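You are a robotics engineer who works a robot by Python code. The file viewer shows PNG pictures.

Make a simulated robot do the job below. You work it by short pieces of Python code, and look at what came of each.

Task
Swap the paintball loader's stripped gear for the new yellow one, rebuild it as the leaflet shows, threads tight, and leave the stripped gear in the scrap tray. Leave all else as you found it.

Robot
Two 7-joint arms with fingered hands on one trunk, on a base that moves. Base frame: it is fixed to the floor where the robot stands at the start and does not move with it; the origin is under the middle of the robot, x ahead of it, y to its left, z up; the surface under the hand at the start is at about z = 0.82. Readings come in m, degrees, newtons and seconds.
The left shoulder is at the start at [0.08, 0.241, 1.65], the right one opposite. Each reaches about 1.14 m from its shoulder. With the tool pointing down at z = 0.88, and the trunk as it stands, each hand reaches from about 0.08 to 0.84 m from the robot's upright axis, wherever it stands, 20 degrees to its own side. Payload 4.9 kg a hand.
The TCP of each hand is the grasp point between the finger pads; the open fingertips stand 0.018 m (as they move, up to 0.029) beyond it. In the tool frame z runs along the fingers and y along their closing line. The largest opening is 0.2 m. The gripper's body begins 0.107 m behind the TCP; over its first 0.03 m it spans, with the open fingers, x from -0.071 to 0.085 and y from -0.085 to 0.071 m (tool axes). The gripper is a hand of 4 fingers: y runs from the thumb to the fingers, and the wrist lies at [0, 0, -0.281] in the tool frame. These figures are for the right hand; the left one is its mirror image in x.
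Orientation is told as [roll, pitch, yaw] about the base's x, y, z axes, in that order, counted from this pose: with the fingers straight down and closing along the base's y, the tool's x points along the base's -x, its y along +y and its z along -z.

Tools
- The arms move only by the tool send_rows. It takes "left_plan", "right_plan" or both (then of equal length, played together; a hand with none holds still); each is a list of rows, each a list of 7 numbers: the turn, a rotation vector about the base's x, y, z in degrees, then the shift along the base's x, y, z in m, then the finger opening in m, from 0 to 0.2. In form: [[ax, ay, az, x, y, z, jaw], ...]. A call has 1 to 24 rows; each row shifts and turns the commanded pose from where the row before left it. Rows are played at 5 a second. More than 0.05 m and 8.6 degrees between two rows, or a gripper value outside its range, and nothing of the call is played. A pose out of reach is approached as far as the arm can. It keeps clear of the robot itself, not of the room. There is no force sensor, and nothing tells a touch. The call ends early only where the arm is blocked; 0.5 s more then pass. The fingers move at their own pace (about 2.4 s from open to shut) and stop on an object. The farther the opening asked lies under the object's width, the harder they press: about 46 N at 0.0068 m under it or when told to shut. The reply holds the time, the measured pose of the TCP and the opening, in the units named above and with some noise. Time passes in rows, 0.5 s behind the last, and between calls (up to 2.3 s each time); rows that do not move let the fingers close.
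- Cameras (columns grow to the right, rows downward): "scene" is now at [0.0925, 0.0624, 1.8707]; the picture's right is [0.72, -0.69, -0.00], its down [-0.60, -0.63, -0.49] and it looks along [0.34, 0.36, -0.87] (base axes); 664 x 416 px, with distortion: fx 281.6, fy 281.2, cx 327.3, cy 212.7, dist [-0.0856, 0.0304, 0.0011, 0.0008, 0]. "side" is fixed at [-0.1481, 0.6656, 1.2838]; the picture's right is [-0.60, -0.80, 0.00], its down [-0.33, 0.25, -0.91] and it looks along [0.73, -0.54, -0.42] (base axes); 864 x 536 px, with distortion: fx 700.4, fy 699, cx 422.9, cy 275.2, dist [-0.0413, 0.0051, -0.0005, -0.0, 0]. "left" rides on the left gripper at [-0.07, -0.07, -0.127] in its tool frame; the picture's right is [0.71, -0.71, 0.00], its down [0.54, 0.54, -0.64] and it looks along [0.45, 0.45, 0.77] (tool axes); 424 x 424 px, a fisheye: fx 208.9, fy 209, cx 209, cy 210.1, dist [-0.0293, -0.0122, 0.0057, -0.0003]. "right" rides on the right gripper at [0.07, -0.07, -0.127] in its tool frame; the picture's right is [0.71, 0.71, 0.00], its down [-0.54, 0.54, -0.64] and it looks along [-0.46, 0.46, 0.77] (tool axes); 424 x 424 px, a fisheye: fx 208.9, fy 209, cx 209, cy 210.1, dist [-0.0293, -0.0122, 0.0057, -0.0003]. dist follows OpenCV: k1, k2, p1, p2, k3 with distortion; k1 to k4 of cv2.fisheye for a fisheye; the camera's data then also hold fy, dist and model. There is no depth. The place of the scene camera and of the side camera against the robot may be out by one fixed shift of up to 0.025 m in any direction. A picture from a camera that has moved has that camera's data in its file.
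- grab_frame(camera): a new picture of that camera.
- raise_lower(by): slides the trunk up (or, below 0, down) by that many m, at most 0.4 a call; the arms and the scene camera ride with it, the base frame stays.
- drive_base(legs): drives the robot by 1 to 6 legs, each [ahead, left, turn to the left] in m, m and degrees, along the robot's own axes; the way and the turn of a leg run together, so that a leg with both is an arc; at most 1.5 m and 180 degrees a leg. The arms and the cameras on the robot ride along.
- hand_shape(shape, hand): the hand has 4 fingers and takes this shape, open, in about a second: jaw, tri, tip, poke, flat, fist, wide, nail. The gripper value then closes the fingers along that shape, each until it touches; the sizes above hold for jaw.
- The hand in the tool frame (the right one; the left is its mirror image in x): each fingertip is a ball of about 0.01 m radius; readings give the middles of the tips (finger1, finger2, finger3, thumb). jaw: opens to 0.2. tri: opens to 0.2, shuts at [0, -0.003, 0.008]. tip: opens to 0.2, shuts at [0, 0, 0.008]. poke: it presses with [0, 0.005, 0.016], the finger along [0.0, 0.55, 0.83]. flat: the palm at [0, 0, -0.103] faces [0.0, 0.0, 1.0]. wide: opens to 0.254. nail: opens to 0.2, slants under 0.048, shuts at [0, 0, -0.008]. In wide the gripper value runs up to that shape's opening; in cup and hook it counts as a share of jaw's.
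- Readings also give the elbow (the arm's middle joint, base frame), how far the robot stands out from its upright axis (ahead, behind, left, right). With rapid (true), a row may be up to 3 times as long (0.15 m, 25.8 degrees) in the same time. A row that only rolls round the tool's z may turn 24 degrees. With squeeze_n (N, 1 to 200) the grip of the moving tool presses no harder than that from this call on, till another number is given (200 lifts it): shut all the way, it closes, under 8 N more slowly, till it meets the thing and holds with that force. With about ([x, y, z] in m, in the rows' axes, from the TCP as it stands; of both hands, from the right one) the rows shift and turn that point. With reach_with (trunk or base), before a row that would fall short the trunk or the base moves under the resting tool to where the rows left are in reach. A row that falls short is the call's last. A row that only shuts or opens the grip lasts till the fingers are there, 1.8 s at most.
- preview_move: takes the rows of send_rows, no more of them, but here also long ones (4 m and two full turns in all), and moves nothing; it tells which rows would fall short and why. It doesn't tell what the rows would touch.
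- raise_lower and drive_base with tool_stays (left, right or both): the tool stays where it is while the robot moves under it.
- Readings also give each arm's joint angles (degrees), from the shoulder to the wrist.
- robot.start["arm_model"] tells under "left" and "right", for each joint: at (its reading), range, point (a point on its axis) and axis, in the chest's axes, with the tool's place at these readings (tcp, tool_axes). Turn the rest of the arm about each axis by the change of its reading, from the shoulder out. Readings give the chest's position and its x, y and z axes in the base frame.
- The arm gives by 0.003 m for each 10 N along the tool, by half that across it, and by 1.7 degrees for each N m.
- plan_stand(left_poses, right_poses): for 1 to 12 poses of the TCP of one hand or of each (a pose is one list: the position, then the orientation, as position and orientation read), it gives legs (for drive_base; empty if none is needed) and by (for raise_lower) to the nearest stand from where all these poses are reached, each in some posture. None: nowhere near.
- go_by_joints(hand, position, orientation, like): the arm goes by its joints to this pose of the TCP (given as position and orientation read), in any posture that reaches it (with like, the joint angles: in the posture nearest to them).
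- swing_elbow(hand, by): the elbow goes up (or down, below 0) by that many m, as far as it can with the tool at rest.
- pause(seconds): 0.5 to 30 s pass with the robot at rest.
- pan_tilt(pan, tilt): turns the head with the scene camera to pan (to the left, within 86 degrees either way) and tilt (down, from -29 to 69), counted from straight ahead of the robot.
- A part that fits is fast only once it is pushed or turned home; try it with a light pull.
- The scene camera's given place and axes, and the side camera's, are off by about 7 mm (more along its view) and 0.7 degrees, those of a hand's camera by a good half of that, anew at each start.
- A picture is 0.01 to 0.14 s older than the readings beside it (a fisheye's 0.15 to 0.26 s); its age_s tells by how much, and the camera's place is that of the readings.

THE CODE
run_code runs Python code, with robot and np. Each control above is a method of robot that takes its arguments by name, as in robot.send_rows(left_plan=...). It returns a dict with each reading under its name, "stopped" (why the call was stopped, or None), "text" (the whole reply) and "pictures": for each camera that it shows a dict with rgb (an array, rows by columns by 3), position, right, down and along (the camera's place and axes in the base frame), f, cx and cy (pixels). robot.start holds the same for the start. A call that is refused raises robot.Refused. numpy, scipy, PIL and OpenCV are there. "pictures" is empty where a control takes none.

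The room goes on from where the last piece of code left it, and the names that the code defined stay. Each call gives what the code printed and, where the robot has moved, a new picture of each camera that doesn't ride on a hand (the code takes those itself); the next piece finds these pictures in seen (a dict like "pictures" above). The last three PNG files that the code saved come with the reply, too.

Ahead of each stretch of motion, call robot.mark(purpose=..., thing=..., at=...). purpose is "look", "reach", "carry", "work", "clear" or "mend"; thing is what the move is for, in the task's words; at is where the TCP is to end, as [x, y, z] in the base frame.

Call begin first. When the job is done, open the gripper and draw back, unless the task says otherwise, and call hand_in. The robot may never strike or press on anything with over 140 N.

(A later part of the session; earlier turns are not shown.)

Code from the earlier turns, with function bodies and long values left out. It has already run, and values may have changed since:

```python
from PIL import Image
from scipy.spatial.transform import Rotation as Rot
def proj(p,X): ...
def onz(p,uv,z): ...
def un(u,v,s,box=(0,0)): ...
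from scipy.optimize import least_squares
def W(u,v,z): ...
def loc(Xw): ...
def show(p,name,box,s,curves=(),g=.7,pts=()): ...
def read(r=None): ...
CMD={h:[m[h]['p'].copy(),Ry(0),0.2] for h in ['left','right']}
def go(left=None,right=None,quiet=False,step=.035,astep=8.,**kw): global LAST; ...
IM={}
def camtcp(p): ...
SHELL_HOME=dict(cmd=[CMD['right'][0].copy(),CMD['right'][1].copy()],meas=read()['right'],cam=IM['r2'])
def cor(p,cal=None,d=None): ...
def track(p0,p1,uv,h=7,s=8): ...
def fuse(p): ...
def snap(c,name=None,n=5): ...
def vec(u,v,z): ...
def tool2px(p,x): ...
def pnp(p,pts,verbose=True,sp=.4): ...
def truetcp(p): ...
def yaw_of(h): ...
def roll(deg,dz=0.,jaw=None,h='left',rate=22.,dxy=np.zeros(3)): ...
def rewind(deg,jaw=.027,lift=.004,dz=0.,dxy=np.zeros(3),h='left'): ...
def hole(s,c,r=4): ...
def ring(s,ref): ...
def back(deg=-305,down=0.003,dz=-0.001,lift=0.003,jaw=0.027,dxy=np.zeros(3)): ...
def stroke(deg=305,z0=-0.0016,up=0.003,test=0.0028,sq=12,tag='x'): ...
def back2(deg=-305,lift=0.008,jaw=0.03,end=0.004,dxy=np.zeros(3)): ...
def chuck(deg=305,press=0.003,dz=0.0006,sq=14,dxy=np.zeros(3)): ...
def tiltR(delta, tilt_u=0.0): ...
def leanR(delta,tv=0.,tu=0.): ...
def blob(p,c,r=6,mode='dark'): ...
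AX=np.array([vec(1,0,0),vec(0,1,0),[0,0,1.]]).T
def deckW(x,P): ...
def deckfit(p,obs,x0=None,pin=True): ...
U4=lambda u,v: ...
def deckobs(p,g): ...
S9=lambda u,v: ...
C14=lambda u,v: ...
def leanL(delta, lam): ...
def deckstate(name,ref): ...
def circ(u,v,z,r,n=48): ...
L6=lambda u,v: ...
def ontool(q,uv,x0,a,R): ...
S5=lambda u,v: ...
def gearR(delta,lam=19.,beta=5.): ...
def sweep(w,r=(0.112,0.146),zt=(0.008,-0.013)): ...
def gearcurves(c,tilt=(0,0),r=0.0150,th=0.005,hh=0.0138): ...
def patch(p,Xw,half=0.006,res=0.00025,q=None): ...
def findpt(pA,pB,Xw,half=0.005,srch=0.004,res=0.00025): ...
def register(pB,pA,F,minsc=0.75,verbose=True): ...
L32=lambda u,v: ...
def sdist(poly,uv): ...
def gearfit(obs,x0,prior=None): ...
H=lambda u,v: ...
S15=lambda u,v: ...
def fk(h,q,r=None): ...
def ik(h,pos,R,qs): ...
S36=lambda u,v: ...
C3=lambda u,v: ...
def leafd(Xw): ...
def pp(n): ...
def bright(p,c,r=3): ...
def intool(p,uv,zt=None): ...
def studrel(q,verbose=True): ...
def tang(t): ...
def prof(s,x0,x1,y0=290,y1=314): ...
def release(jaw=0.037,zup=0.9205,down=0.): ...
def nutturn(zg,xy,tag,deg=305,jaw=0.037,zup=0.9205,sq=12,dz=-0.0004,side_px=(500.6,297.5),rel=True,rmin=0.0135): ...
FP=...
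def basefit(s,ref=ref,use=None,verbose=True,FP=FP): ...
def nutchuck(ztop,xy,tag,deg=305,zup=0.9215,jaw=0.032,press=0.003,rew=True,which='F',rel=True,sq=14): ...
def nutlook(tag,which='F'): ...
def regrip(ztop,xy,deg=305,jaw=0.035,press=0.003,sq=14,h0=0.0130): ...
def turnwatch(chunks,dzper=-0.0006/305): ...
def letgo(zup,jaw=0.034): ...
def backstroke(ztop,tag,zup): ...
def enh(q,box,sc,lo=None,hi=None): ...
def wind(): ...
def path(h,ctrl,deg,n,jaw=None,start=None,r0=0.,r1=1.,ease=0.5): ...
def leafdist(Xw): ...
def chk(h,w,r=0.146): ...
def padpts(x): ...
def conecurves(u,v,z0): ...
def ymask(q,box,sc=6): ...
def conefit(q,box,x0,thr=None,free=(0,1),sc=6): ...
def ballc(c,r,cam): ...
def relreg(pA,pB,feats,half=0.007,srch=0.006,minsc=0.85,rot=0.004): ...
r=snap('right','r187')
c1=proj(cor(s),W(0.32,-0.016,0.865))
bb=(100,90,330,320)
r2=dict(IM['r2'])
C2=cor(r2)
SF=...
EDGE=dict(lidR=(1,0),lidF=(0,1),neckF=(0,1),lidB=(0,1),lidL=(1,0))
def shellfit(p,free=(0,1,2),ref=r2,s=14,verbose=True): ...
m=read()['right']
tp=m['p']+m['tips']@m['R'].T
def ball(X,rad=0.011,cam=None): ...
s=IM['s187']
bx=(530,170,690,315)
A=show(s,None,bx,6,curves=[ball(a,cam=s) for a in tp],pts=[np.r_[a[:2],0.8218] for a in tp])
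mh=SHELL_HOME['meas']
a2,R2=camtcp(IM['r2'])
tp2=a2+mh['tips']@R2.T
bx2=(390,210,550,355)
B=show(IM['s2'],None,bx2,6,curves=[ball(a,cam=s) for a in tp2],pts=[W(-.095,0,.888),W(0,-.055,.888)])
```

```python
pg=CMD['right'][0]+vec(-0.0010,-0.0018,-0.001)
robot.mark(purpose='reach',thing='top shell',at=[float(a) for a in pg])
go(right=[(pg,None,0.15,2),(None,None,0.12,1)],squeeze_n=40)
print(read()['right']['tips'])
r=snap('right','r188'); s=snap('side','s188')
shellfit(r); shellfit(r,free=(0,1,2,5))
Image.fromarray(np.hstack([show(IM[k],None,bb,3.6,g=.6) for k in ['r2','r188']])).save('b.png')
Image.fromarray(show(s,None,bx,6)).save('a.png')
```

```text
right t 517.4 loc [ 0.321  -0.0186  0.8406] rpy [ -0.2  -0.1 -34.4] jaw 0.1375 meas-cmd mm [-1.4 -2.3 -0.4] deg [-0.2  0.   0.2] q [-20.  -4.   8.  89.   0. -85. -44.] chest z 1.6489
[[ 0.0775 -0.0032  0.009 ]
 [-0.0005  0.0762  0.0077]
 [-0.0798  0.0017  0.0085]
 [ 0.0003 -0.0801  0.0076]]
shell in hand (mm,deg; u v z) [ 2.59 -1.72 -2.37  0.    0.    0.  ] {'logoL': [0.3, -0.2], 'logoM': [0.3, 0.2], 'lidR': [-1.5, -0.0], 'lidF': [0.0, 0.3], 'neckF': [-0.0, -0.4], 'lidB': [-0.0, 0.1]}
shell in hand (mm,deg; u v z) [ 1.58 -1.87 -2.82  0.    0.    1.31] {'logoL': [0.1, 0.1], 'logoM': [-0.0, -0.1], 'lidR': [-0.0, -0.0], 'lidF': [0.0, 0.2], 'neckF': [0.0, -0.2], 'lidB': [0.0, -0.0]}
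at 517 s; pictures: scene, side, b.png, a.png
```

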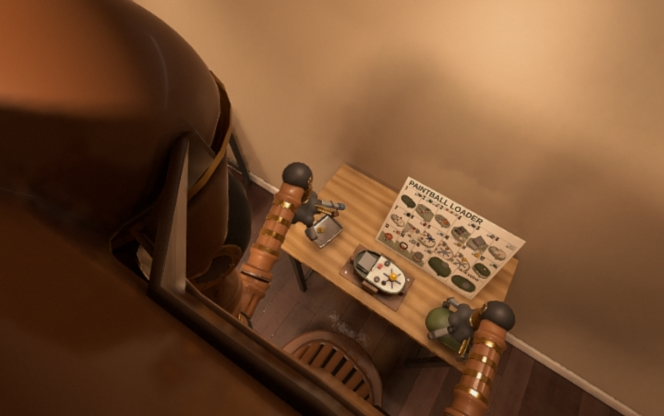

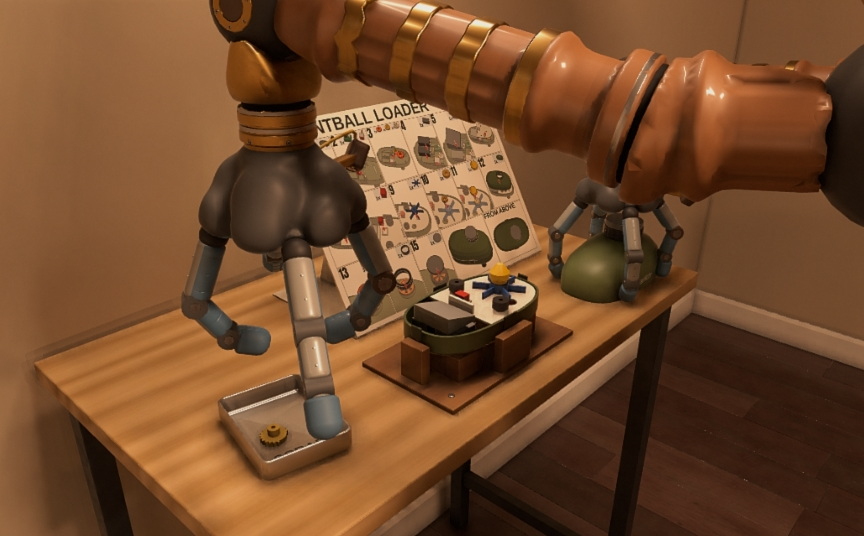

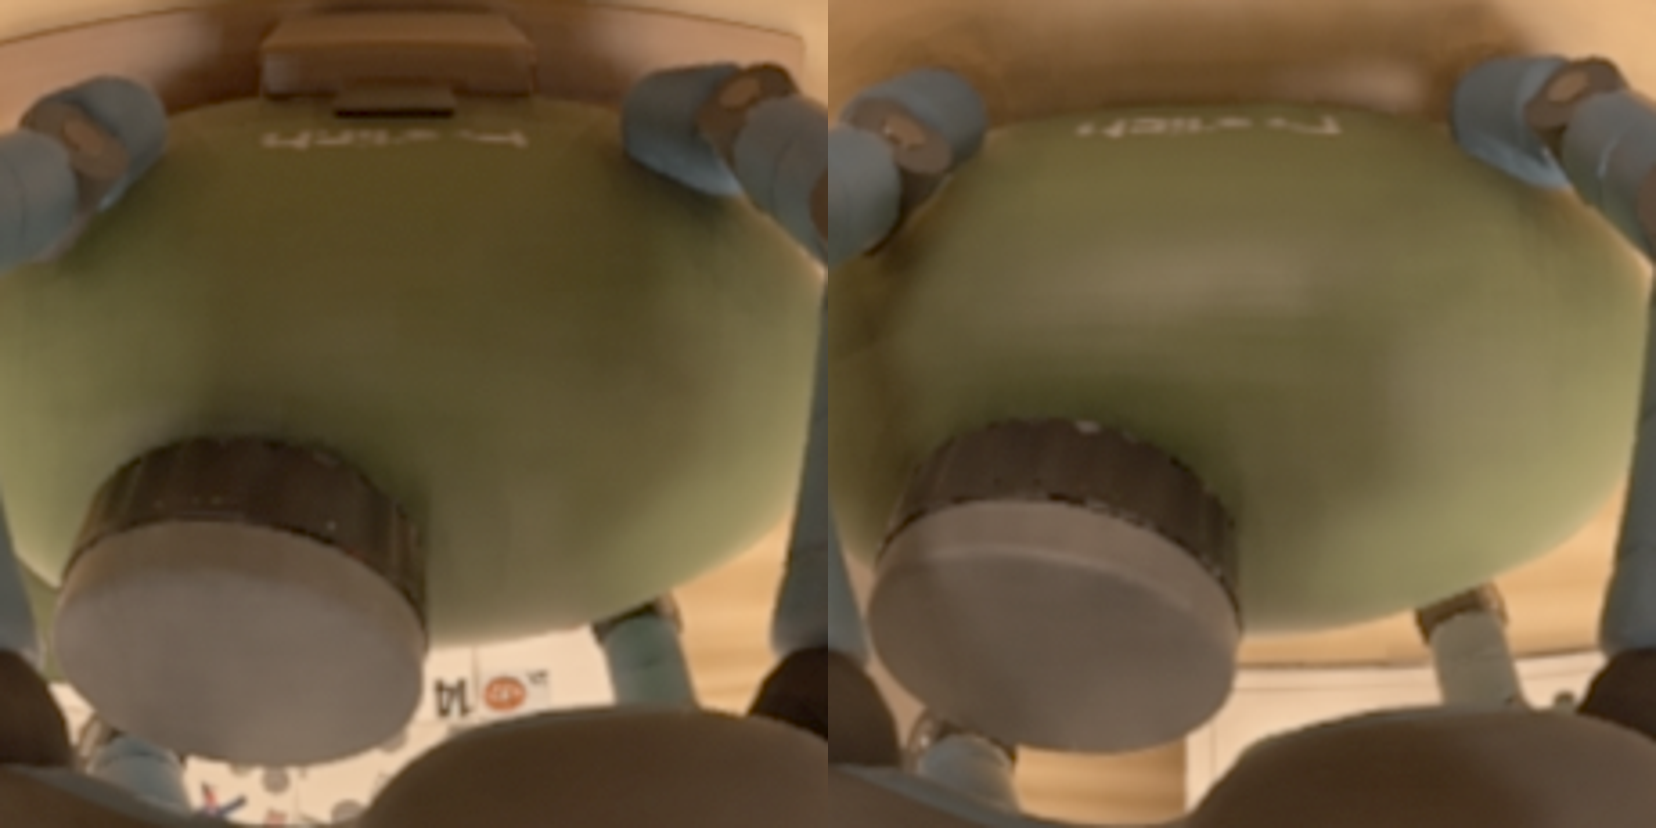

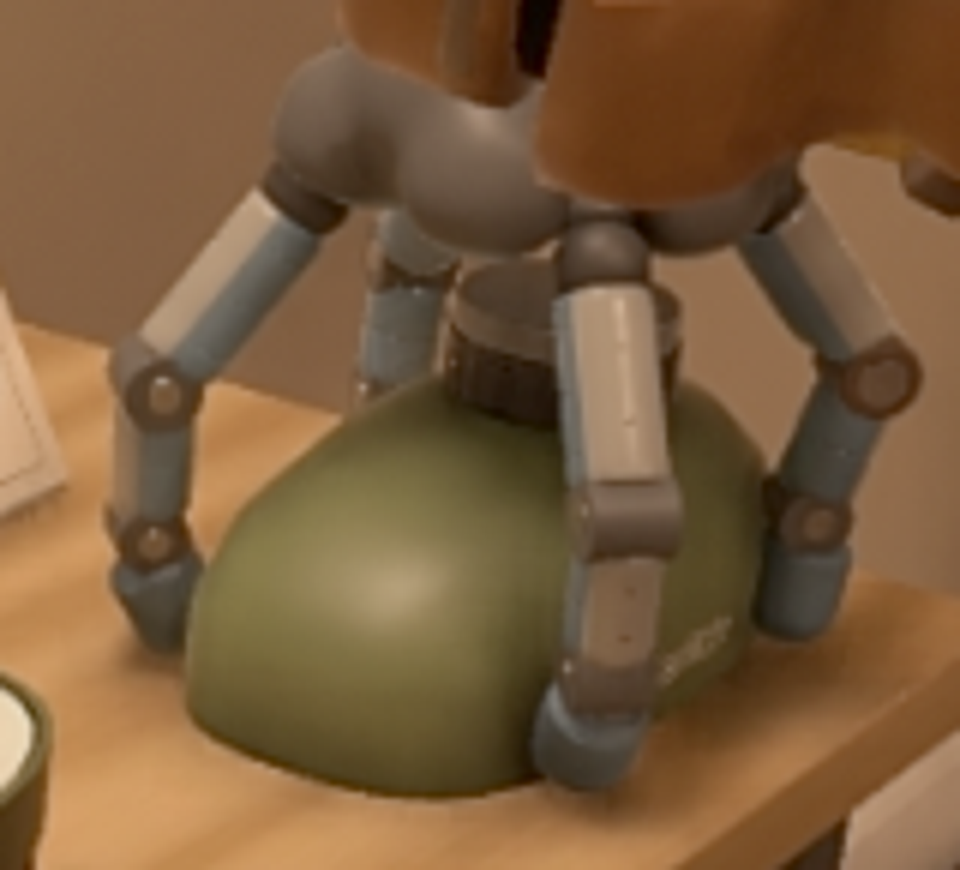

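```python
p0=CMD['right'][0].copy(); Rr=CMD['right'][1]
tgt=W(-0.002,0.001,0.937)
robot.mark(purpose='carry',thing='top shell',at=[float(a) for a in W(-0.002,0.001,0.911)])
w=[(p0+[0,0,0.008],Rr,0.12,1)]
st=[p0+[0,0,0.008],Rr,0.12]
w+=path('right',[p0+[0,0,0.15],W(0.27,-0.012,1.0),W(0.02,0.0,1.0),W(-0.002,0.001,1.0),tgt],-1.0,17,start=st,ease=0.6)
rows=chk('right',w,r=0.11); print([loc(a[0]).round(3).tolist() for a in w])
pv=robot.preview_move(right_plan=rows); print(pv['text'][:200])
```

```text
rows 18 max step 0.034 deg 0.1
leaf clearance [np.float64(0.059), np.float64(0.065), np.float64(0.074), np.float64(0.085), np.float64(0.097), np.float64(0.107), np.float64(0.115), np.float64(0.119), np.float64(0.122), np.float64(0.123), np.float64(0.122), np.float64(0.121), np.float64(0.119), np.float64(0.116), np.float64(0.112), np.float64(0.104), np.float64(0.096), np.float64(0.09)]
[[0.319, -0.017, 0.849], [0.319, -0.017, 0.862], [0.318, -0.017, 0.88], [0.314, -0.016, 0.901], [0.306, -0.016, 0.926], [0.29, -0.015, 0.949], [0.265, -0.013, 0.966], [0.235, -0.011, 0.978], [0.203, -0.01, 0.986], [0.169, -0.008, 0.99], [0.136, -0.006, 0.993], [0.104, -0.004, 0.993], [0.073, -0.003, 0.992], [0.045, -0.001, 0.988], [0.021, -0.0, 0.98], [0.004, 0.001, 0.967], [-0.001, 0.001, 0.95], [-0.002, 0.001, 0.937]]
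every row is in reach
right fingertips at the last pose, as now bent (base frame): [[0.386, 0.203, 0.929], [0.496, 0.222, 0.929], [0.517, 0.115, 0.929], [0.404, 0.095, 0.929]]
at 517 s; pictures: scene, side
```

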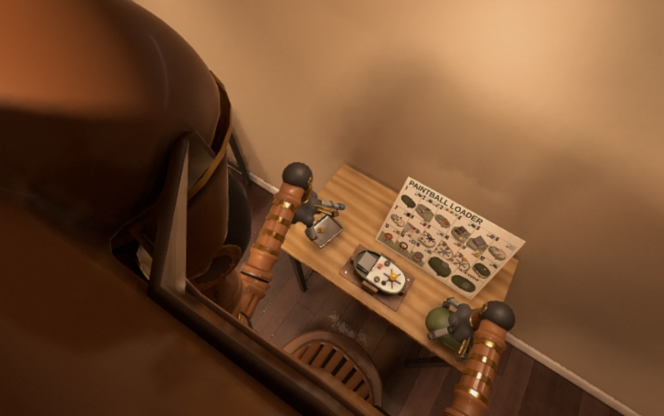

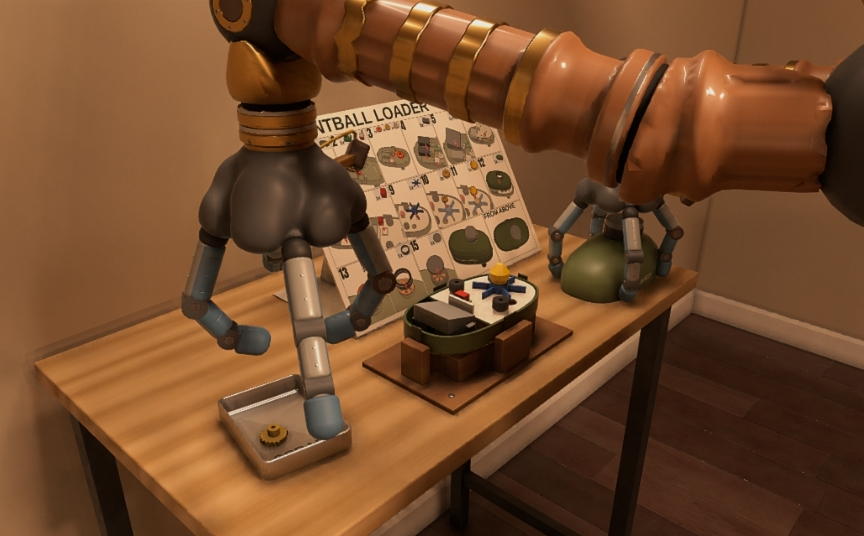

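```python
go(right=w)
r=snap('right','r189'); s=snap('side','s189')
shellfit(r); shellfit(r,free=(0,1,2,5))
Image.fromarray(np.hstack([show(IM[k],None,bb,3.6,g=.6) for k in ['r2','r189']])).save('b.png')
bx3=(385,200,565,375)
Image.fromarray(np.hstack([show(IM[k],None,bx3,5,g=.6) for k in ['s2','s189']])).save('a.png')
```

```text
right t 521.5 loc [-0.0005  0.0009  0.9367] rpy [ -0.4  -0.1 -35.5] jaw 0.1372 meas-cmd mm [ 0.1 -1.5 -0.3] deg [-0.4  0.2  0.1] q [-42.  12.  -6.  84.   1. -96.  -6.] chest z 1.6506
shell in hand (mm,deg; u v z) [ 2.15 -0.6  -2.97  0.    0.    0.  ] {'logoR': [-0.1, 0.0], 'lidR': [0.1, -0.0], 'lidF': [-0.0, -0.1], 'neckF': [-0.0, 0.1], 'lidB': [-0.0, 0.1]}
shell in hand (mm,deg; u v z) [ 2.2  -0.63 -2.91  0.    0.   -0.1 ] {'logoR': [-0.0, 0.1], 'lidR': [0.0, -0.0], 'lidF': [-0.0, -0.1], 'neckF': [-0.0, 0.0], 'lidB': [-0.0, 0.1]}
at 521 s; pictures: scene, side, b.png, a.png
```

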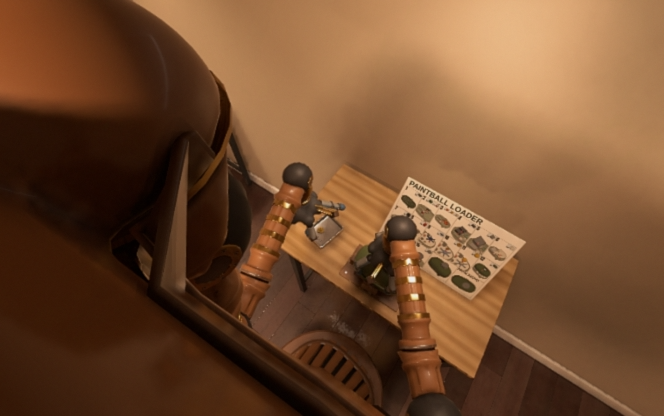

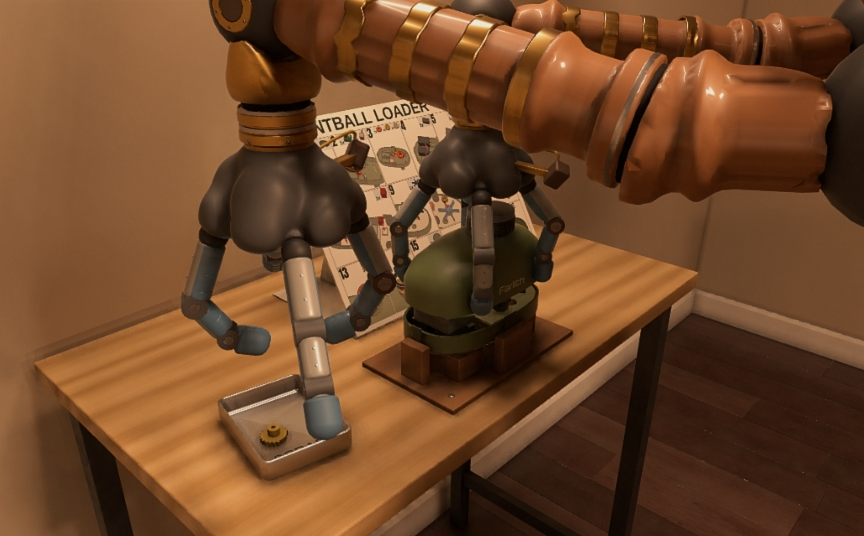

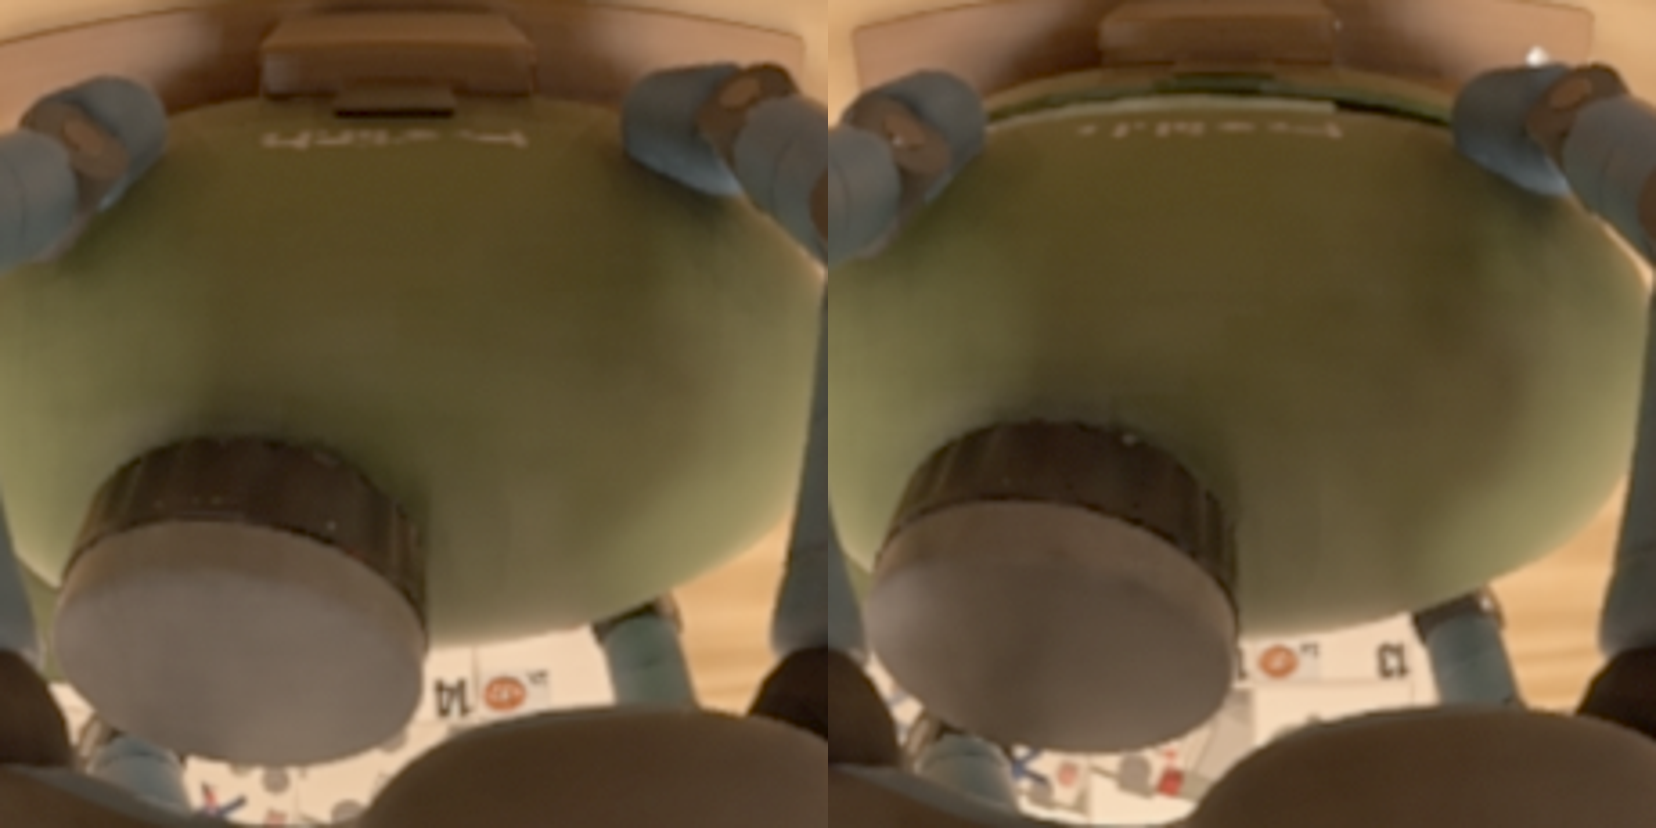

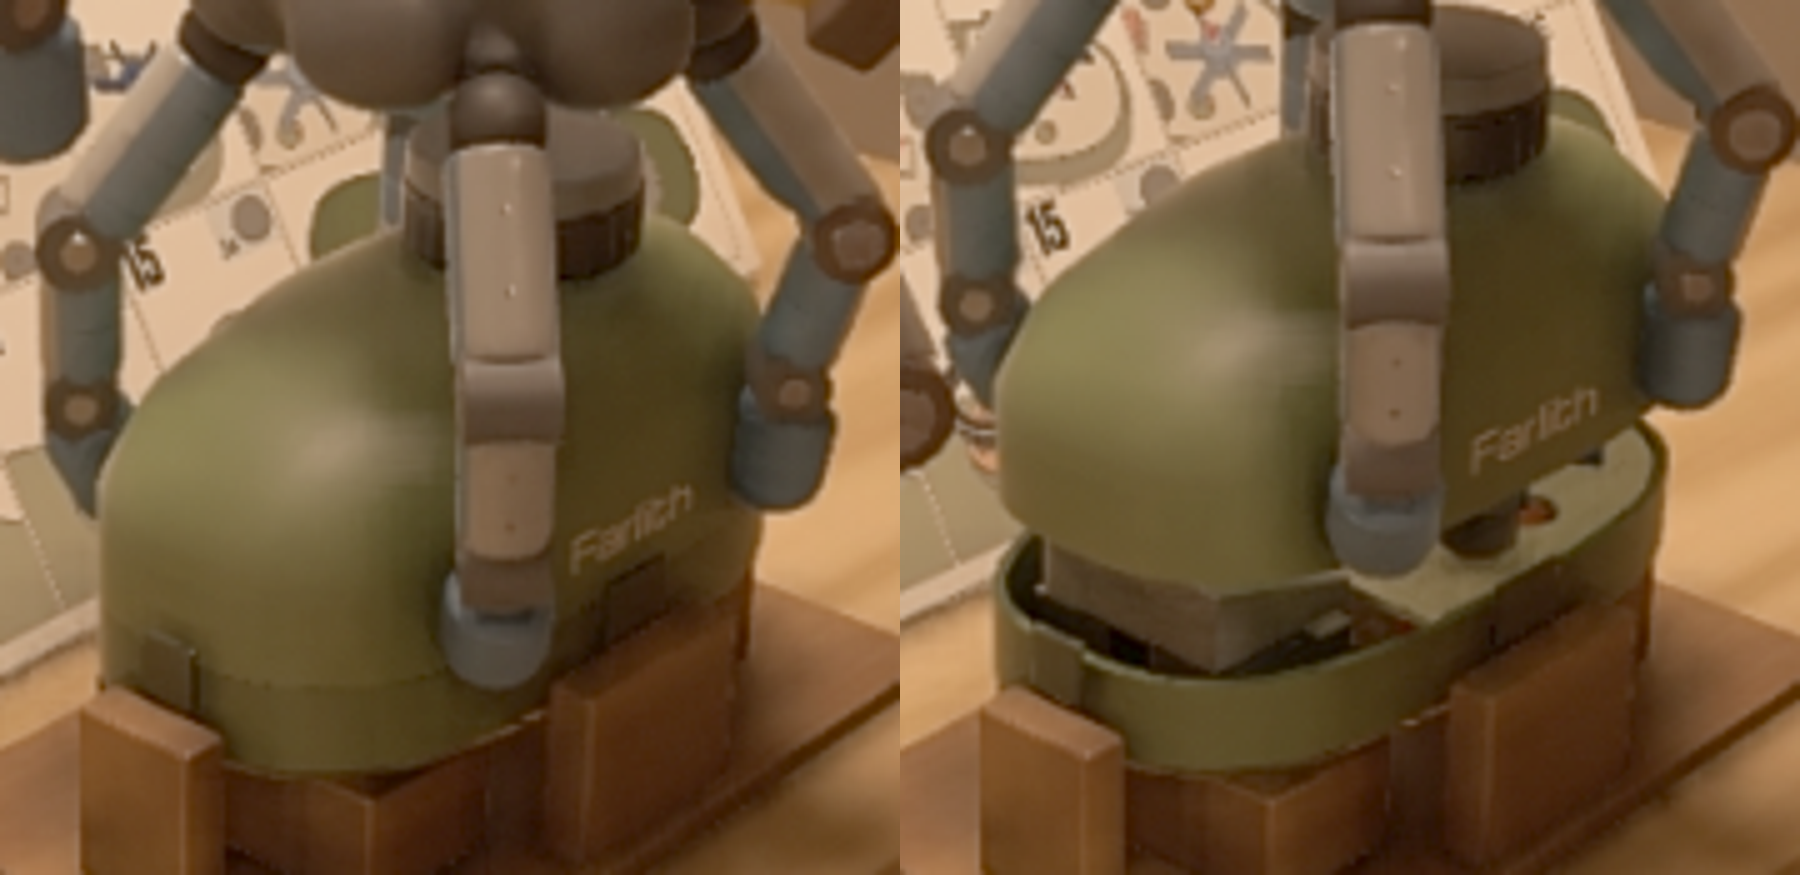

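```python
def outl(a,b,n,pose,z,th):
    c,s_=np.cos(th),np.sin(th); rr=(np.abs(c/a)**n+np.abs(s_/b)**n)**(-1/n); u,v=rr*c,rr*s_
    cy,sy=np.cos(np.radians(pose[2])),np.sin(np.radians(pose[2]))
    return np.array([W(pose[0]+cy*i-sy*j,pose[1]+sy*i+cy*j,z) for i,j in zip(u,v)])
TH=np.radians(np.arange(0,361,2.))
bx4=(395,260,550,365)
A=show(IM['s186'],None,bx4,10,g=.55)
B=show(IM['s186'],None,bx4,10,g=.55,curves=[outl(.1,.055,2.6,(0,0,0),.888,TH)])
Image.fromarray(A).save('a.png'); Image.fromarray(B).save('b.png')
print({k:v for k,v in FP.items()})
```

```text
{'rampFL': ((452, 320), 0.905), 'rampBL': ((417, 306), 0.905), 'shaftbase': ((498, 290), 0.888), 'shafttop': ((498, 274), 0.912), 'tabL': ((424, 332), 0.8925), 'tabL2': ((415, 327), 0.8925), 'deckBL': ((430, 297), 0.888), 'ribB': ((450, 296), 0.9), 'tabB': ((434, 289), 0.8925), 'rampBR': ((441, 302), 0.893)}
at 521 s; pictures: a.png, b.png
```

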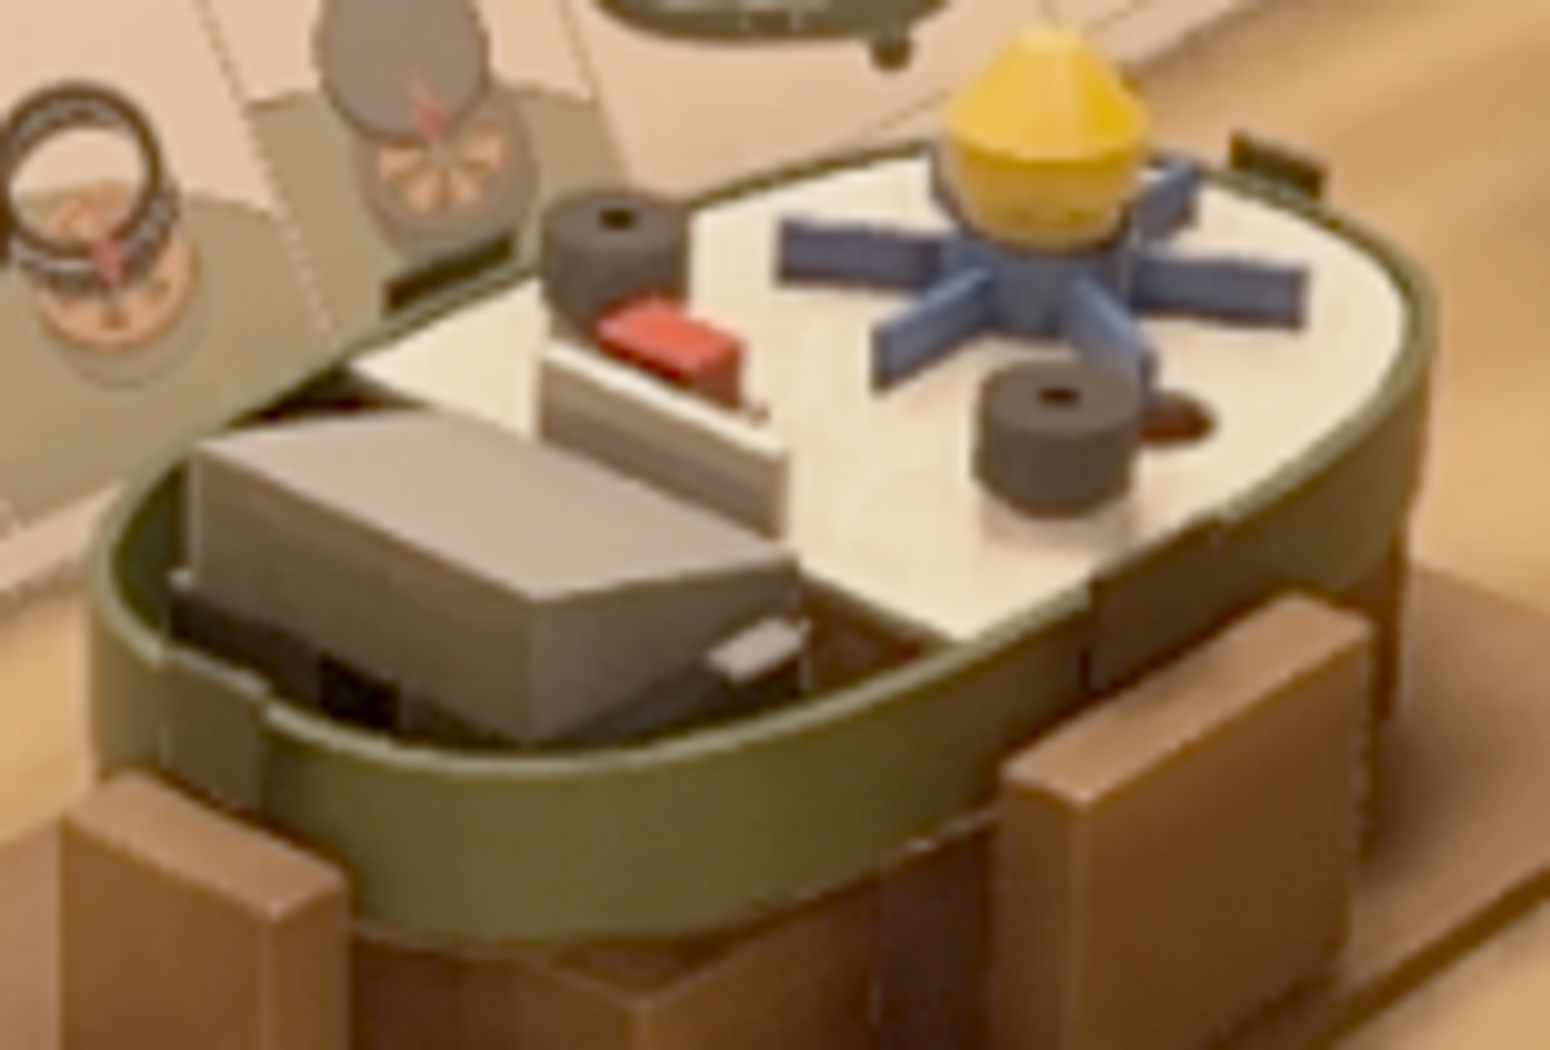

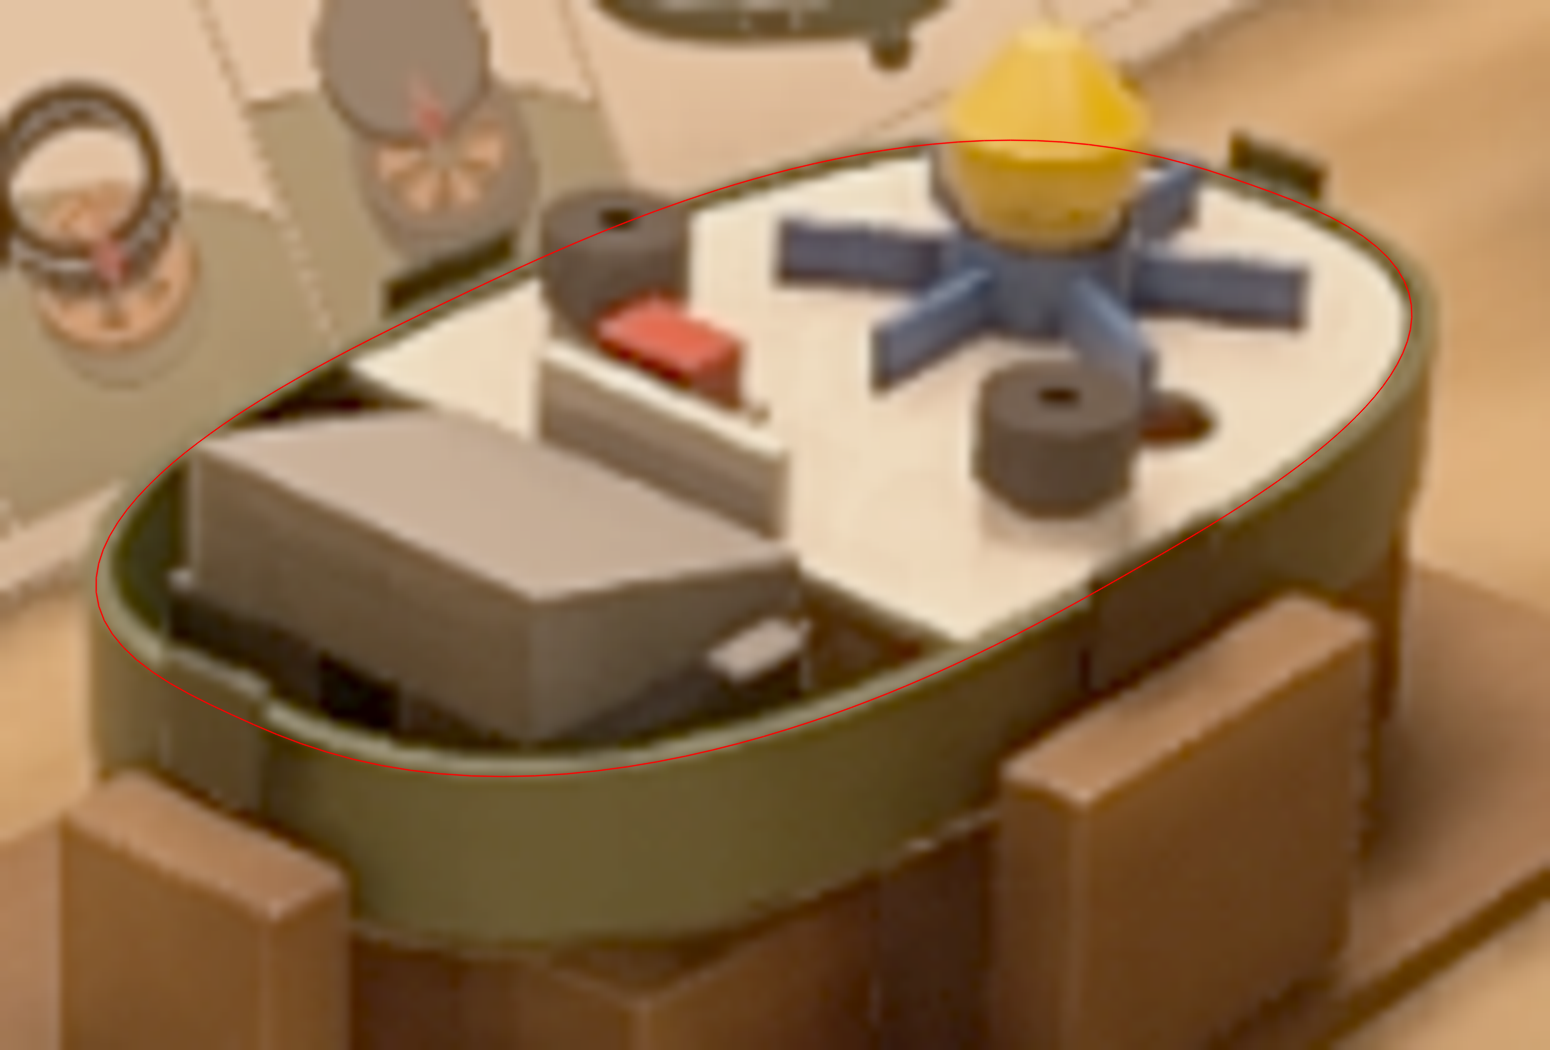

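```python
E=[(88,580),(110,510),(170,452),(250,408),(330,362),(720,183),(800,163),(900,142),(1350,218),(1400,255),(1432,300),(1436,325),(1405,385),(1330,452),(1270,498),(1050,617),(950,670),(850,712),(750,745),(650,765),(530,775),(430,768),(340,748),(290,727),(140,655),(100,620)]
E=np.array([un(*e,10,bx4[:2]) for e in E]); CS=cor(IM['s186'])
TB=dict(L=((165,650),(268,688)),F=((1090,580),(1222,518)),R=((1233,138),(1322,172)),B=((387,283),(513,235)))
TB={k:np.array([un(*e,10,bx4[:2]) for e in v]) for k,v in TB.items()}
def curvedist(cv_,pts):
    a=cv_[:-1]; d=cv_[1:]-a; out=[]
    for q in pts:
        tt=np.clip(((q-a)*d).sum(1)/(d*d).sum(1),0,1); e=q-(a+tt[:,None]*d); i=np.argmin((e*e).sum(1)); out.append(np.cross(d[i]/np.linalg.norm(d[i]),e[i]))
    return np.array(out)
def pl(pose,u,v,z):
    cy,sy=np.cos(np.radians(pose[2])),np.sin(np.radians(pose[2])); return W(pose[0]+cy*u-sy*v,pose[1]+sy*u+cy*v,z)
def tabs(a,b,pose,zt,hw,off=0.001):
    return dict(L=[pl(pose,-a-off,hw,zt),pl(pose,-a-off,-hw,zt)],F=[pl(pose,-hw,-b-off,zt),pl(pose,hw,-b-off,zt)],R=[pl(pose,a+off,hw,zt),pl(pose,a+off,-hw,zt)],B=[pl(pose,-hw,b+off,zt),pl(pose,hw,b+off,zt)])
def f_(x):
    a,b,n=x[:3]; pose=x[3:6]; tb=tabs(a,b,pose,x[6],x[7])
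    return np.r_[curvedist(proj(CS,outl(a,b,n,pose,.888,TH)),E),np.concatenate([(proj(CS,np.array(tb[k]))-TB[k]).ravel() for k in TB])]
q=least_squares(f_,[.1,.055,2.6,0,0,0,.8925,.01],x_scale=[.001,.001,.1,.001,.001,1,.001,.001]); print(q.x.round(4),q.fun.round(1))
SA,SB,SN=q.x[:3]; BP=q.x[3:6].copy(); ZT,HW=q.x[6:8]
tb=tabs(SA,SB,BP,ZT,HW)
r=IM['r189']; s=IM['s189']
cur=[outl(SA,SB,SN,BP,.888,TH),outl(SA,SB,SN,BP,.888+.027,TH)]+[np.array(v) for v in tb.values()]
bx5=(395,250,550,365)
Image.fromarray(show(s,None,bx5,10,g=.55,curves=cur)).save('a.png')
bb2=(130,85,290,150)
Image.fromarray(np.vstack([show(r,None,bb2,10,g=.5),show(r,None,bb2,10,g=.5,curves=cur)])).save('b.png')
```

```text
[ 0.0999  0.0563  2.669   0.0011 -0.0002 -1.3188  0.8925  0.0097] [ 0.   0.1 -0.2 -1.1 -0.9  0.3  0.1  0.3  0.2 -0.2 -0.1  0.1 -0.3 -0.6
 -0.2 -0.5 -0.1  0.2  0.4  0.3  0.2 -0.1 -0.2 -0.6 -0.1  0.3 -0.4 -0.4
  1.1  1.4  1.  -0.8 -2.3 -0.  -1.4 -0.4  1.2  0.4  1.6 -0.3 -0.9 -0. ]
at 521 s; pictures: a.png, b.png
```

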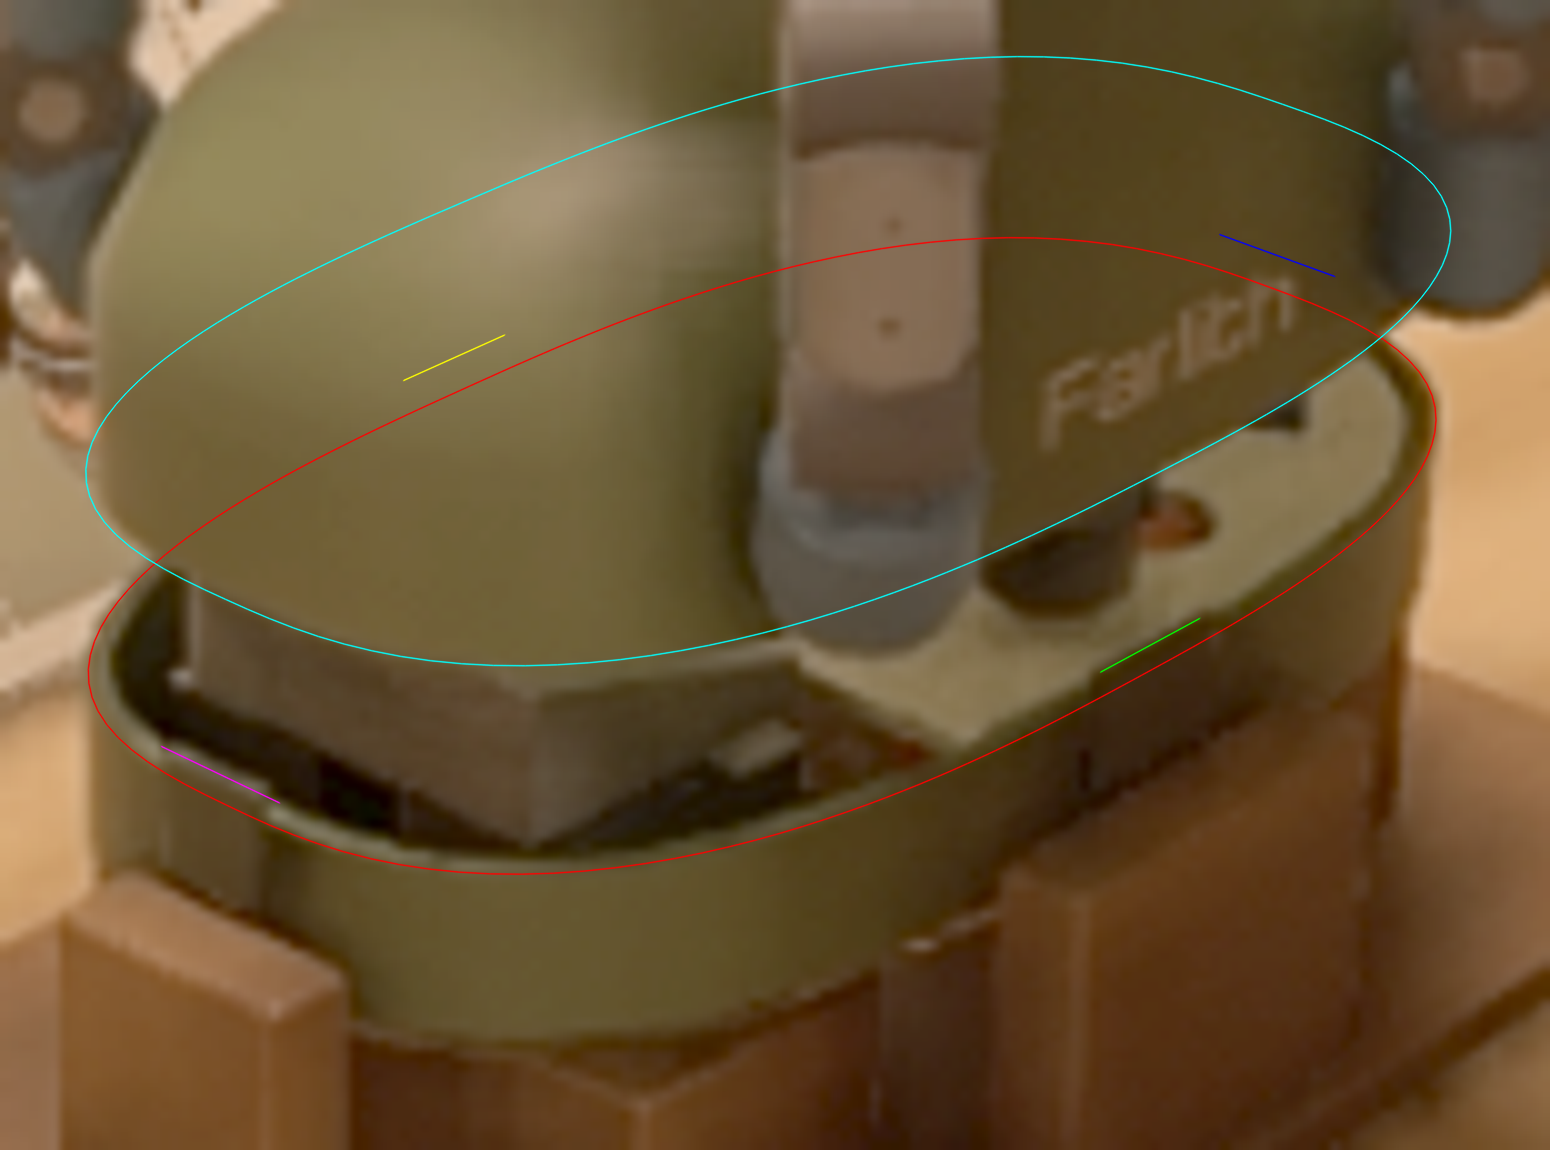

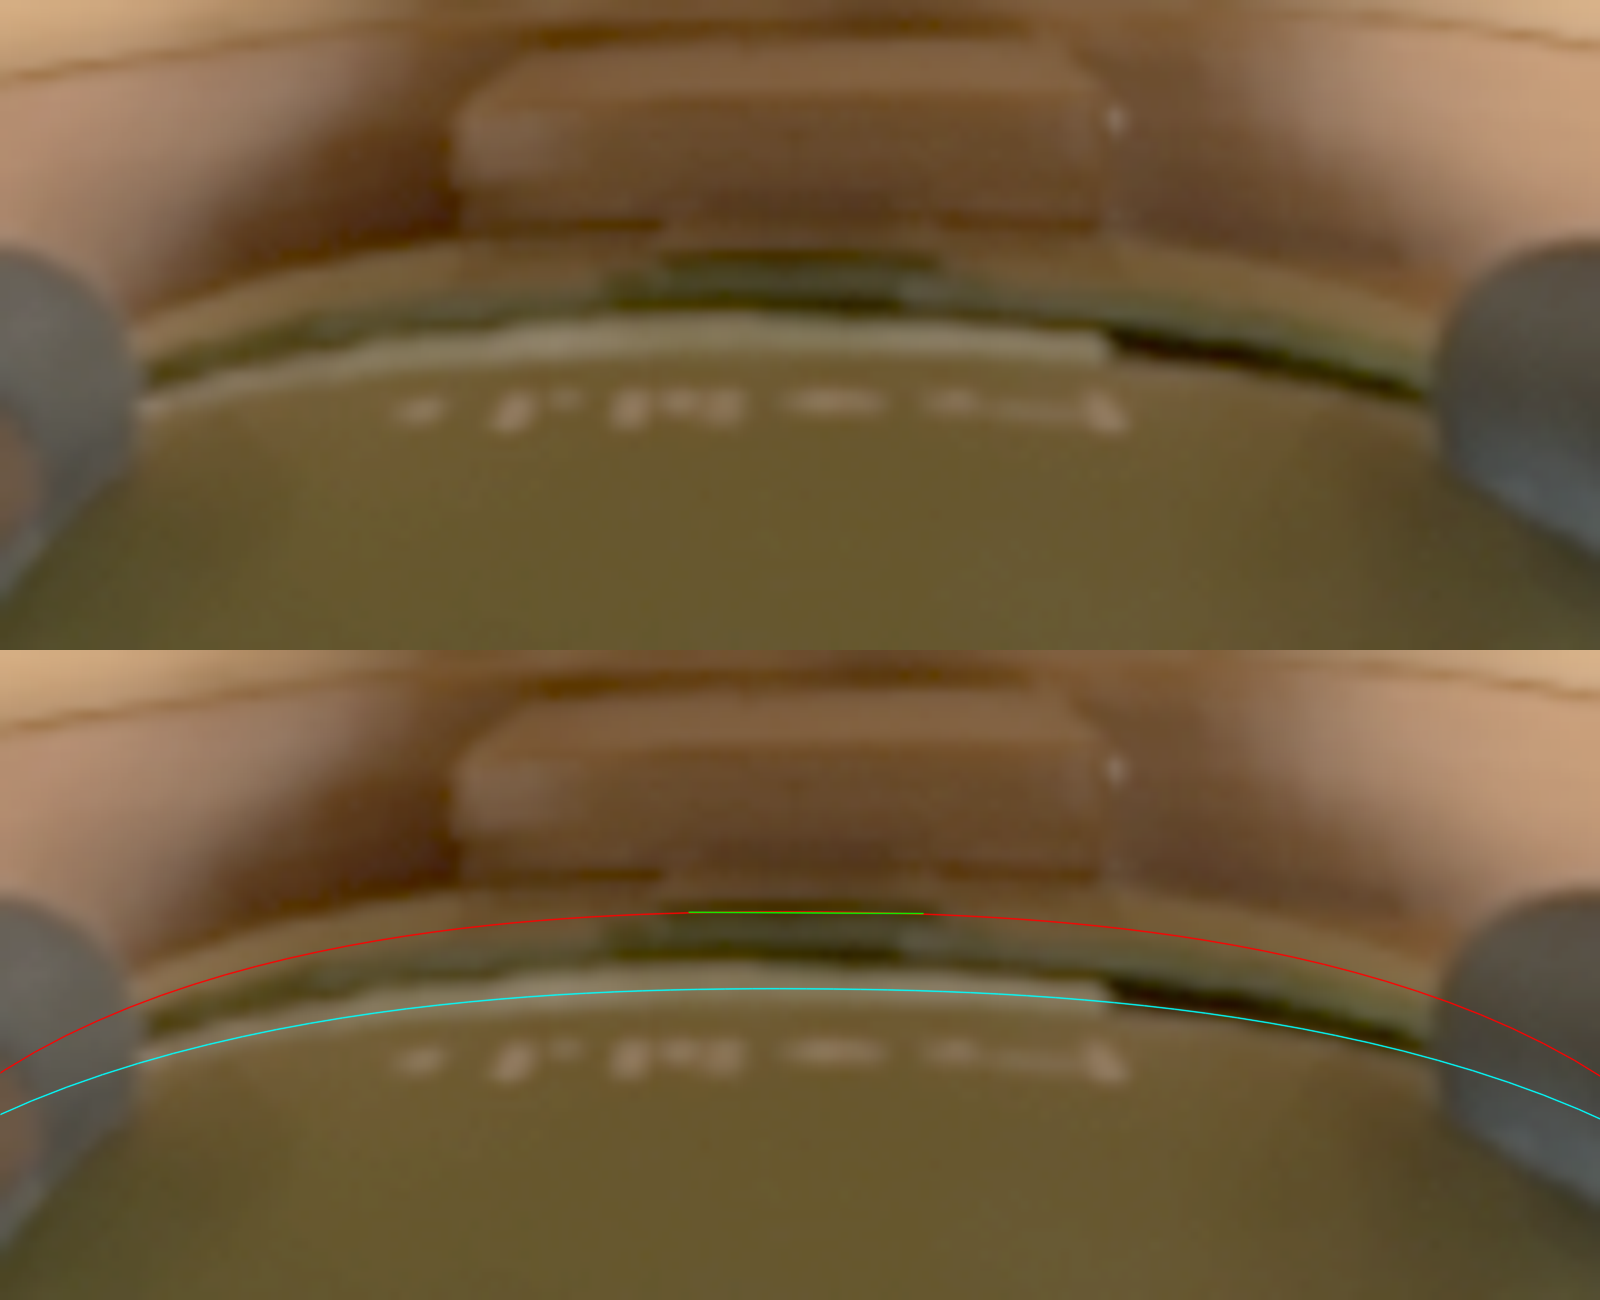

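```python
p0=CMD['right'][0].copy()
p1=p0+vec(-0.0004,0.0002,-0.0180)
robot.mark(purpose='carry',thing='top shell',at=[float(a) for a in W(-0.0024,0.0012,0.910)])
go(right=path('right',[p1],0,4,ease=0.6))
r=snap('right','r190',n=8); s=snap('side','s190',n=8); basefit(s)
shellfit(r,free=(0,1,2,5))
cur=[outl(SA,SB,SN,BP,.888,TH),outl(SA,SB,SN,BP,.888+.009,TH)]+[np.array(v) for v in tb.values()]
Image.fromarray(show(s,None,bx5,10,g=.55)).save('a.png')
bb2=(130,95,290,145)
Image.fromarray(np.vstack([show(IM['r2'],None,bb2,10,g=.5),show(r,None,bb2,10,g=.5),show(r,None,bb2,10,g=.5,curves=cur)])).save('b.png')
Image.fromarray(show(IM['s2'],None,bx5,10,g=.55,curves=cur[:1])).save('c.png')
```

```text
right t 522.7 loc [-0.0012  0.0003  0.9178] rpy [ -0.4  -0.1 -35.5] jaw 0.1373 meas-cmd mm [-0.7 -1.3 -1.2] deg [-0.4  0.2  0.1] q [-42.  12.  -6.  81.   1. -93.  -6.] chest z 1.6505
base d [-1.2  7.5] 4.06 {'tabL': [-0.1, -0.2], 'tabL2': [0.1, 0.2]}
shell in hand (mm,deg; u v z) [ 2.2  -0.76 -3.07  0.    0.   -0.09] {'logoR': [0.0, 0.0], 'lidR': [-0.0, -0.0], 'lidF': [0.0, -0.4], 'neckF': [-0.0, 0.2], 'lidB': [0.0, 0.1]}
at 523 s; pictures: scene, side, a.png, b.png, c.png
```

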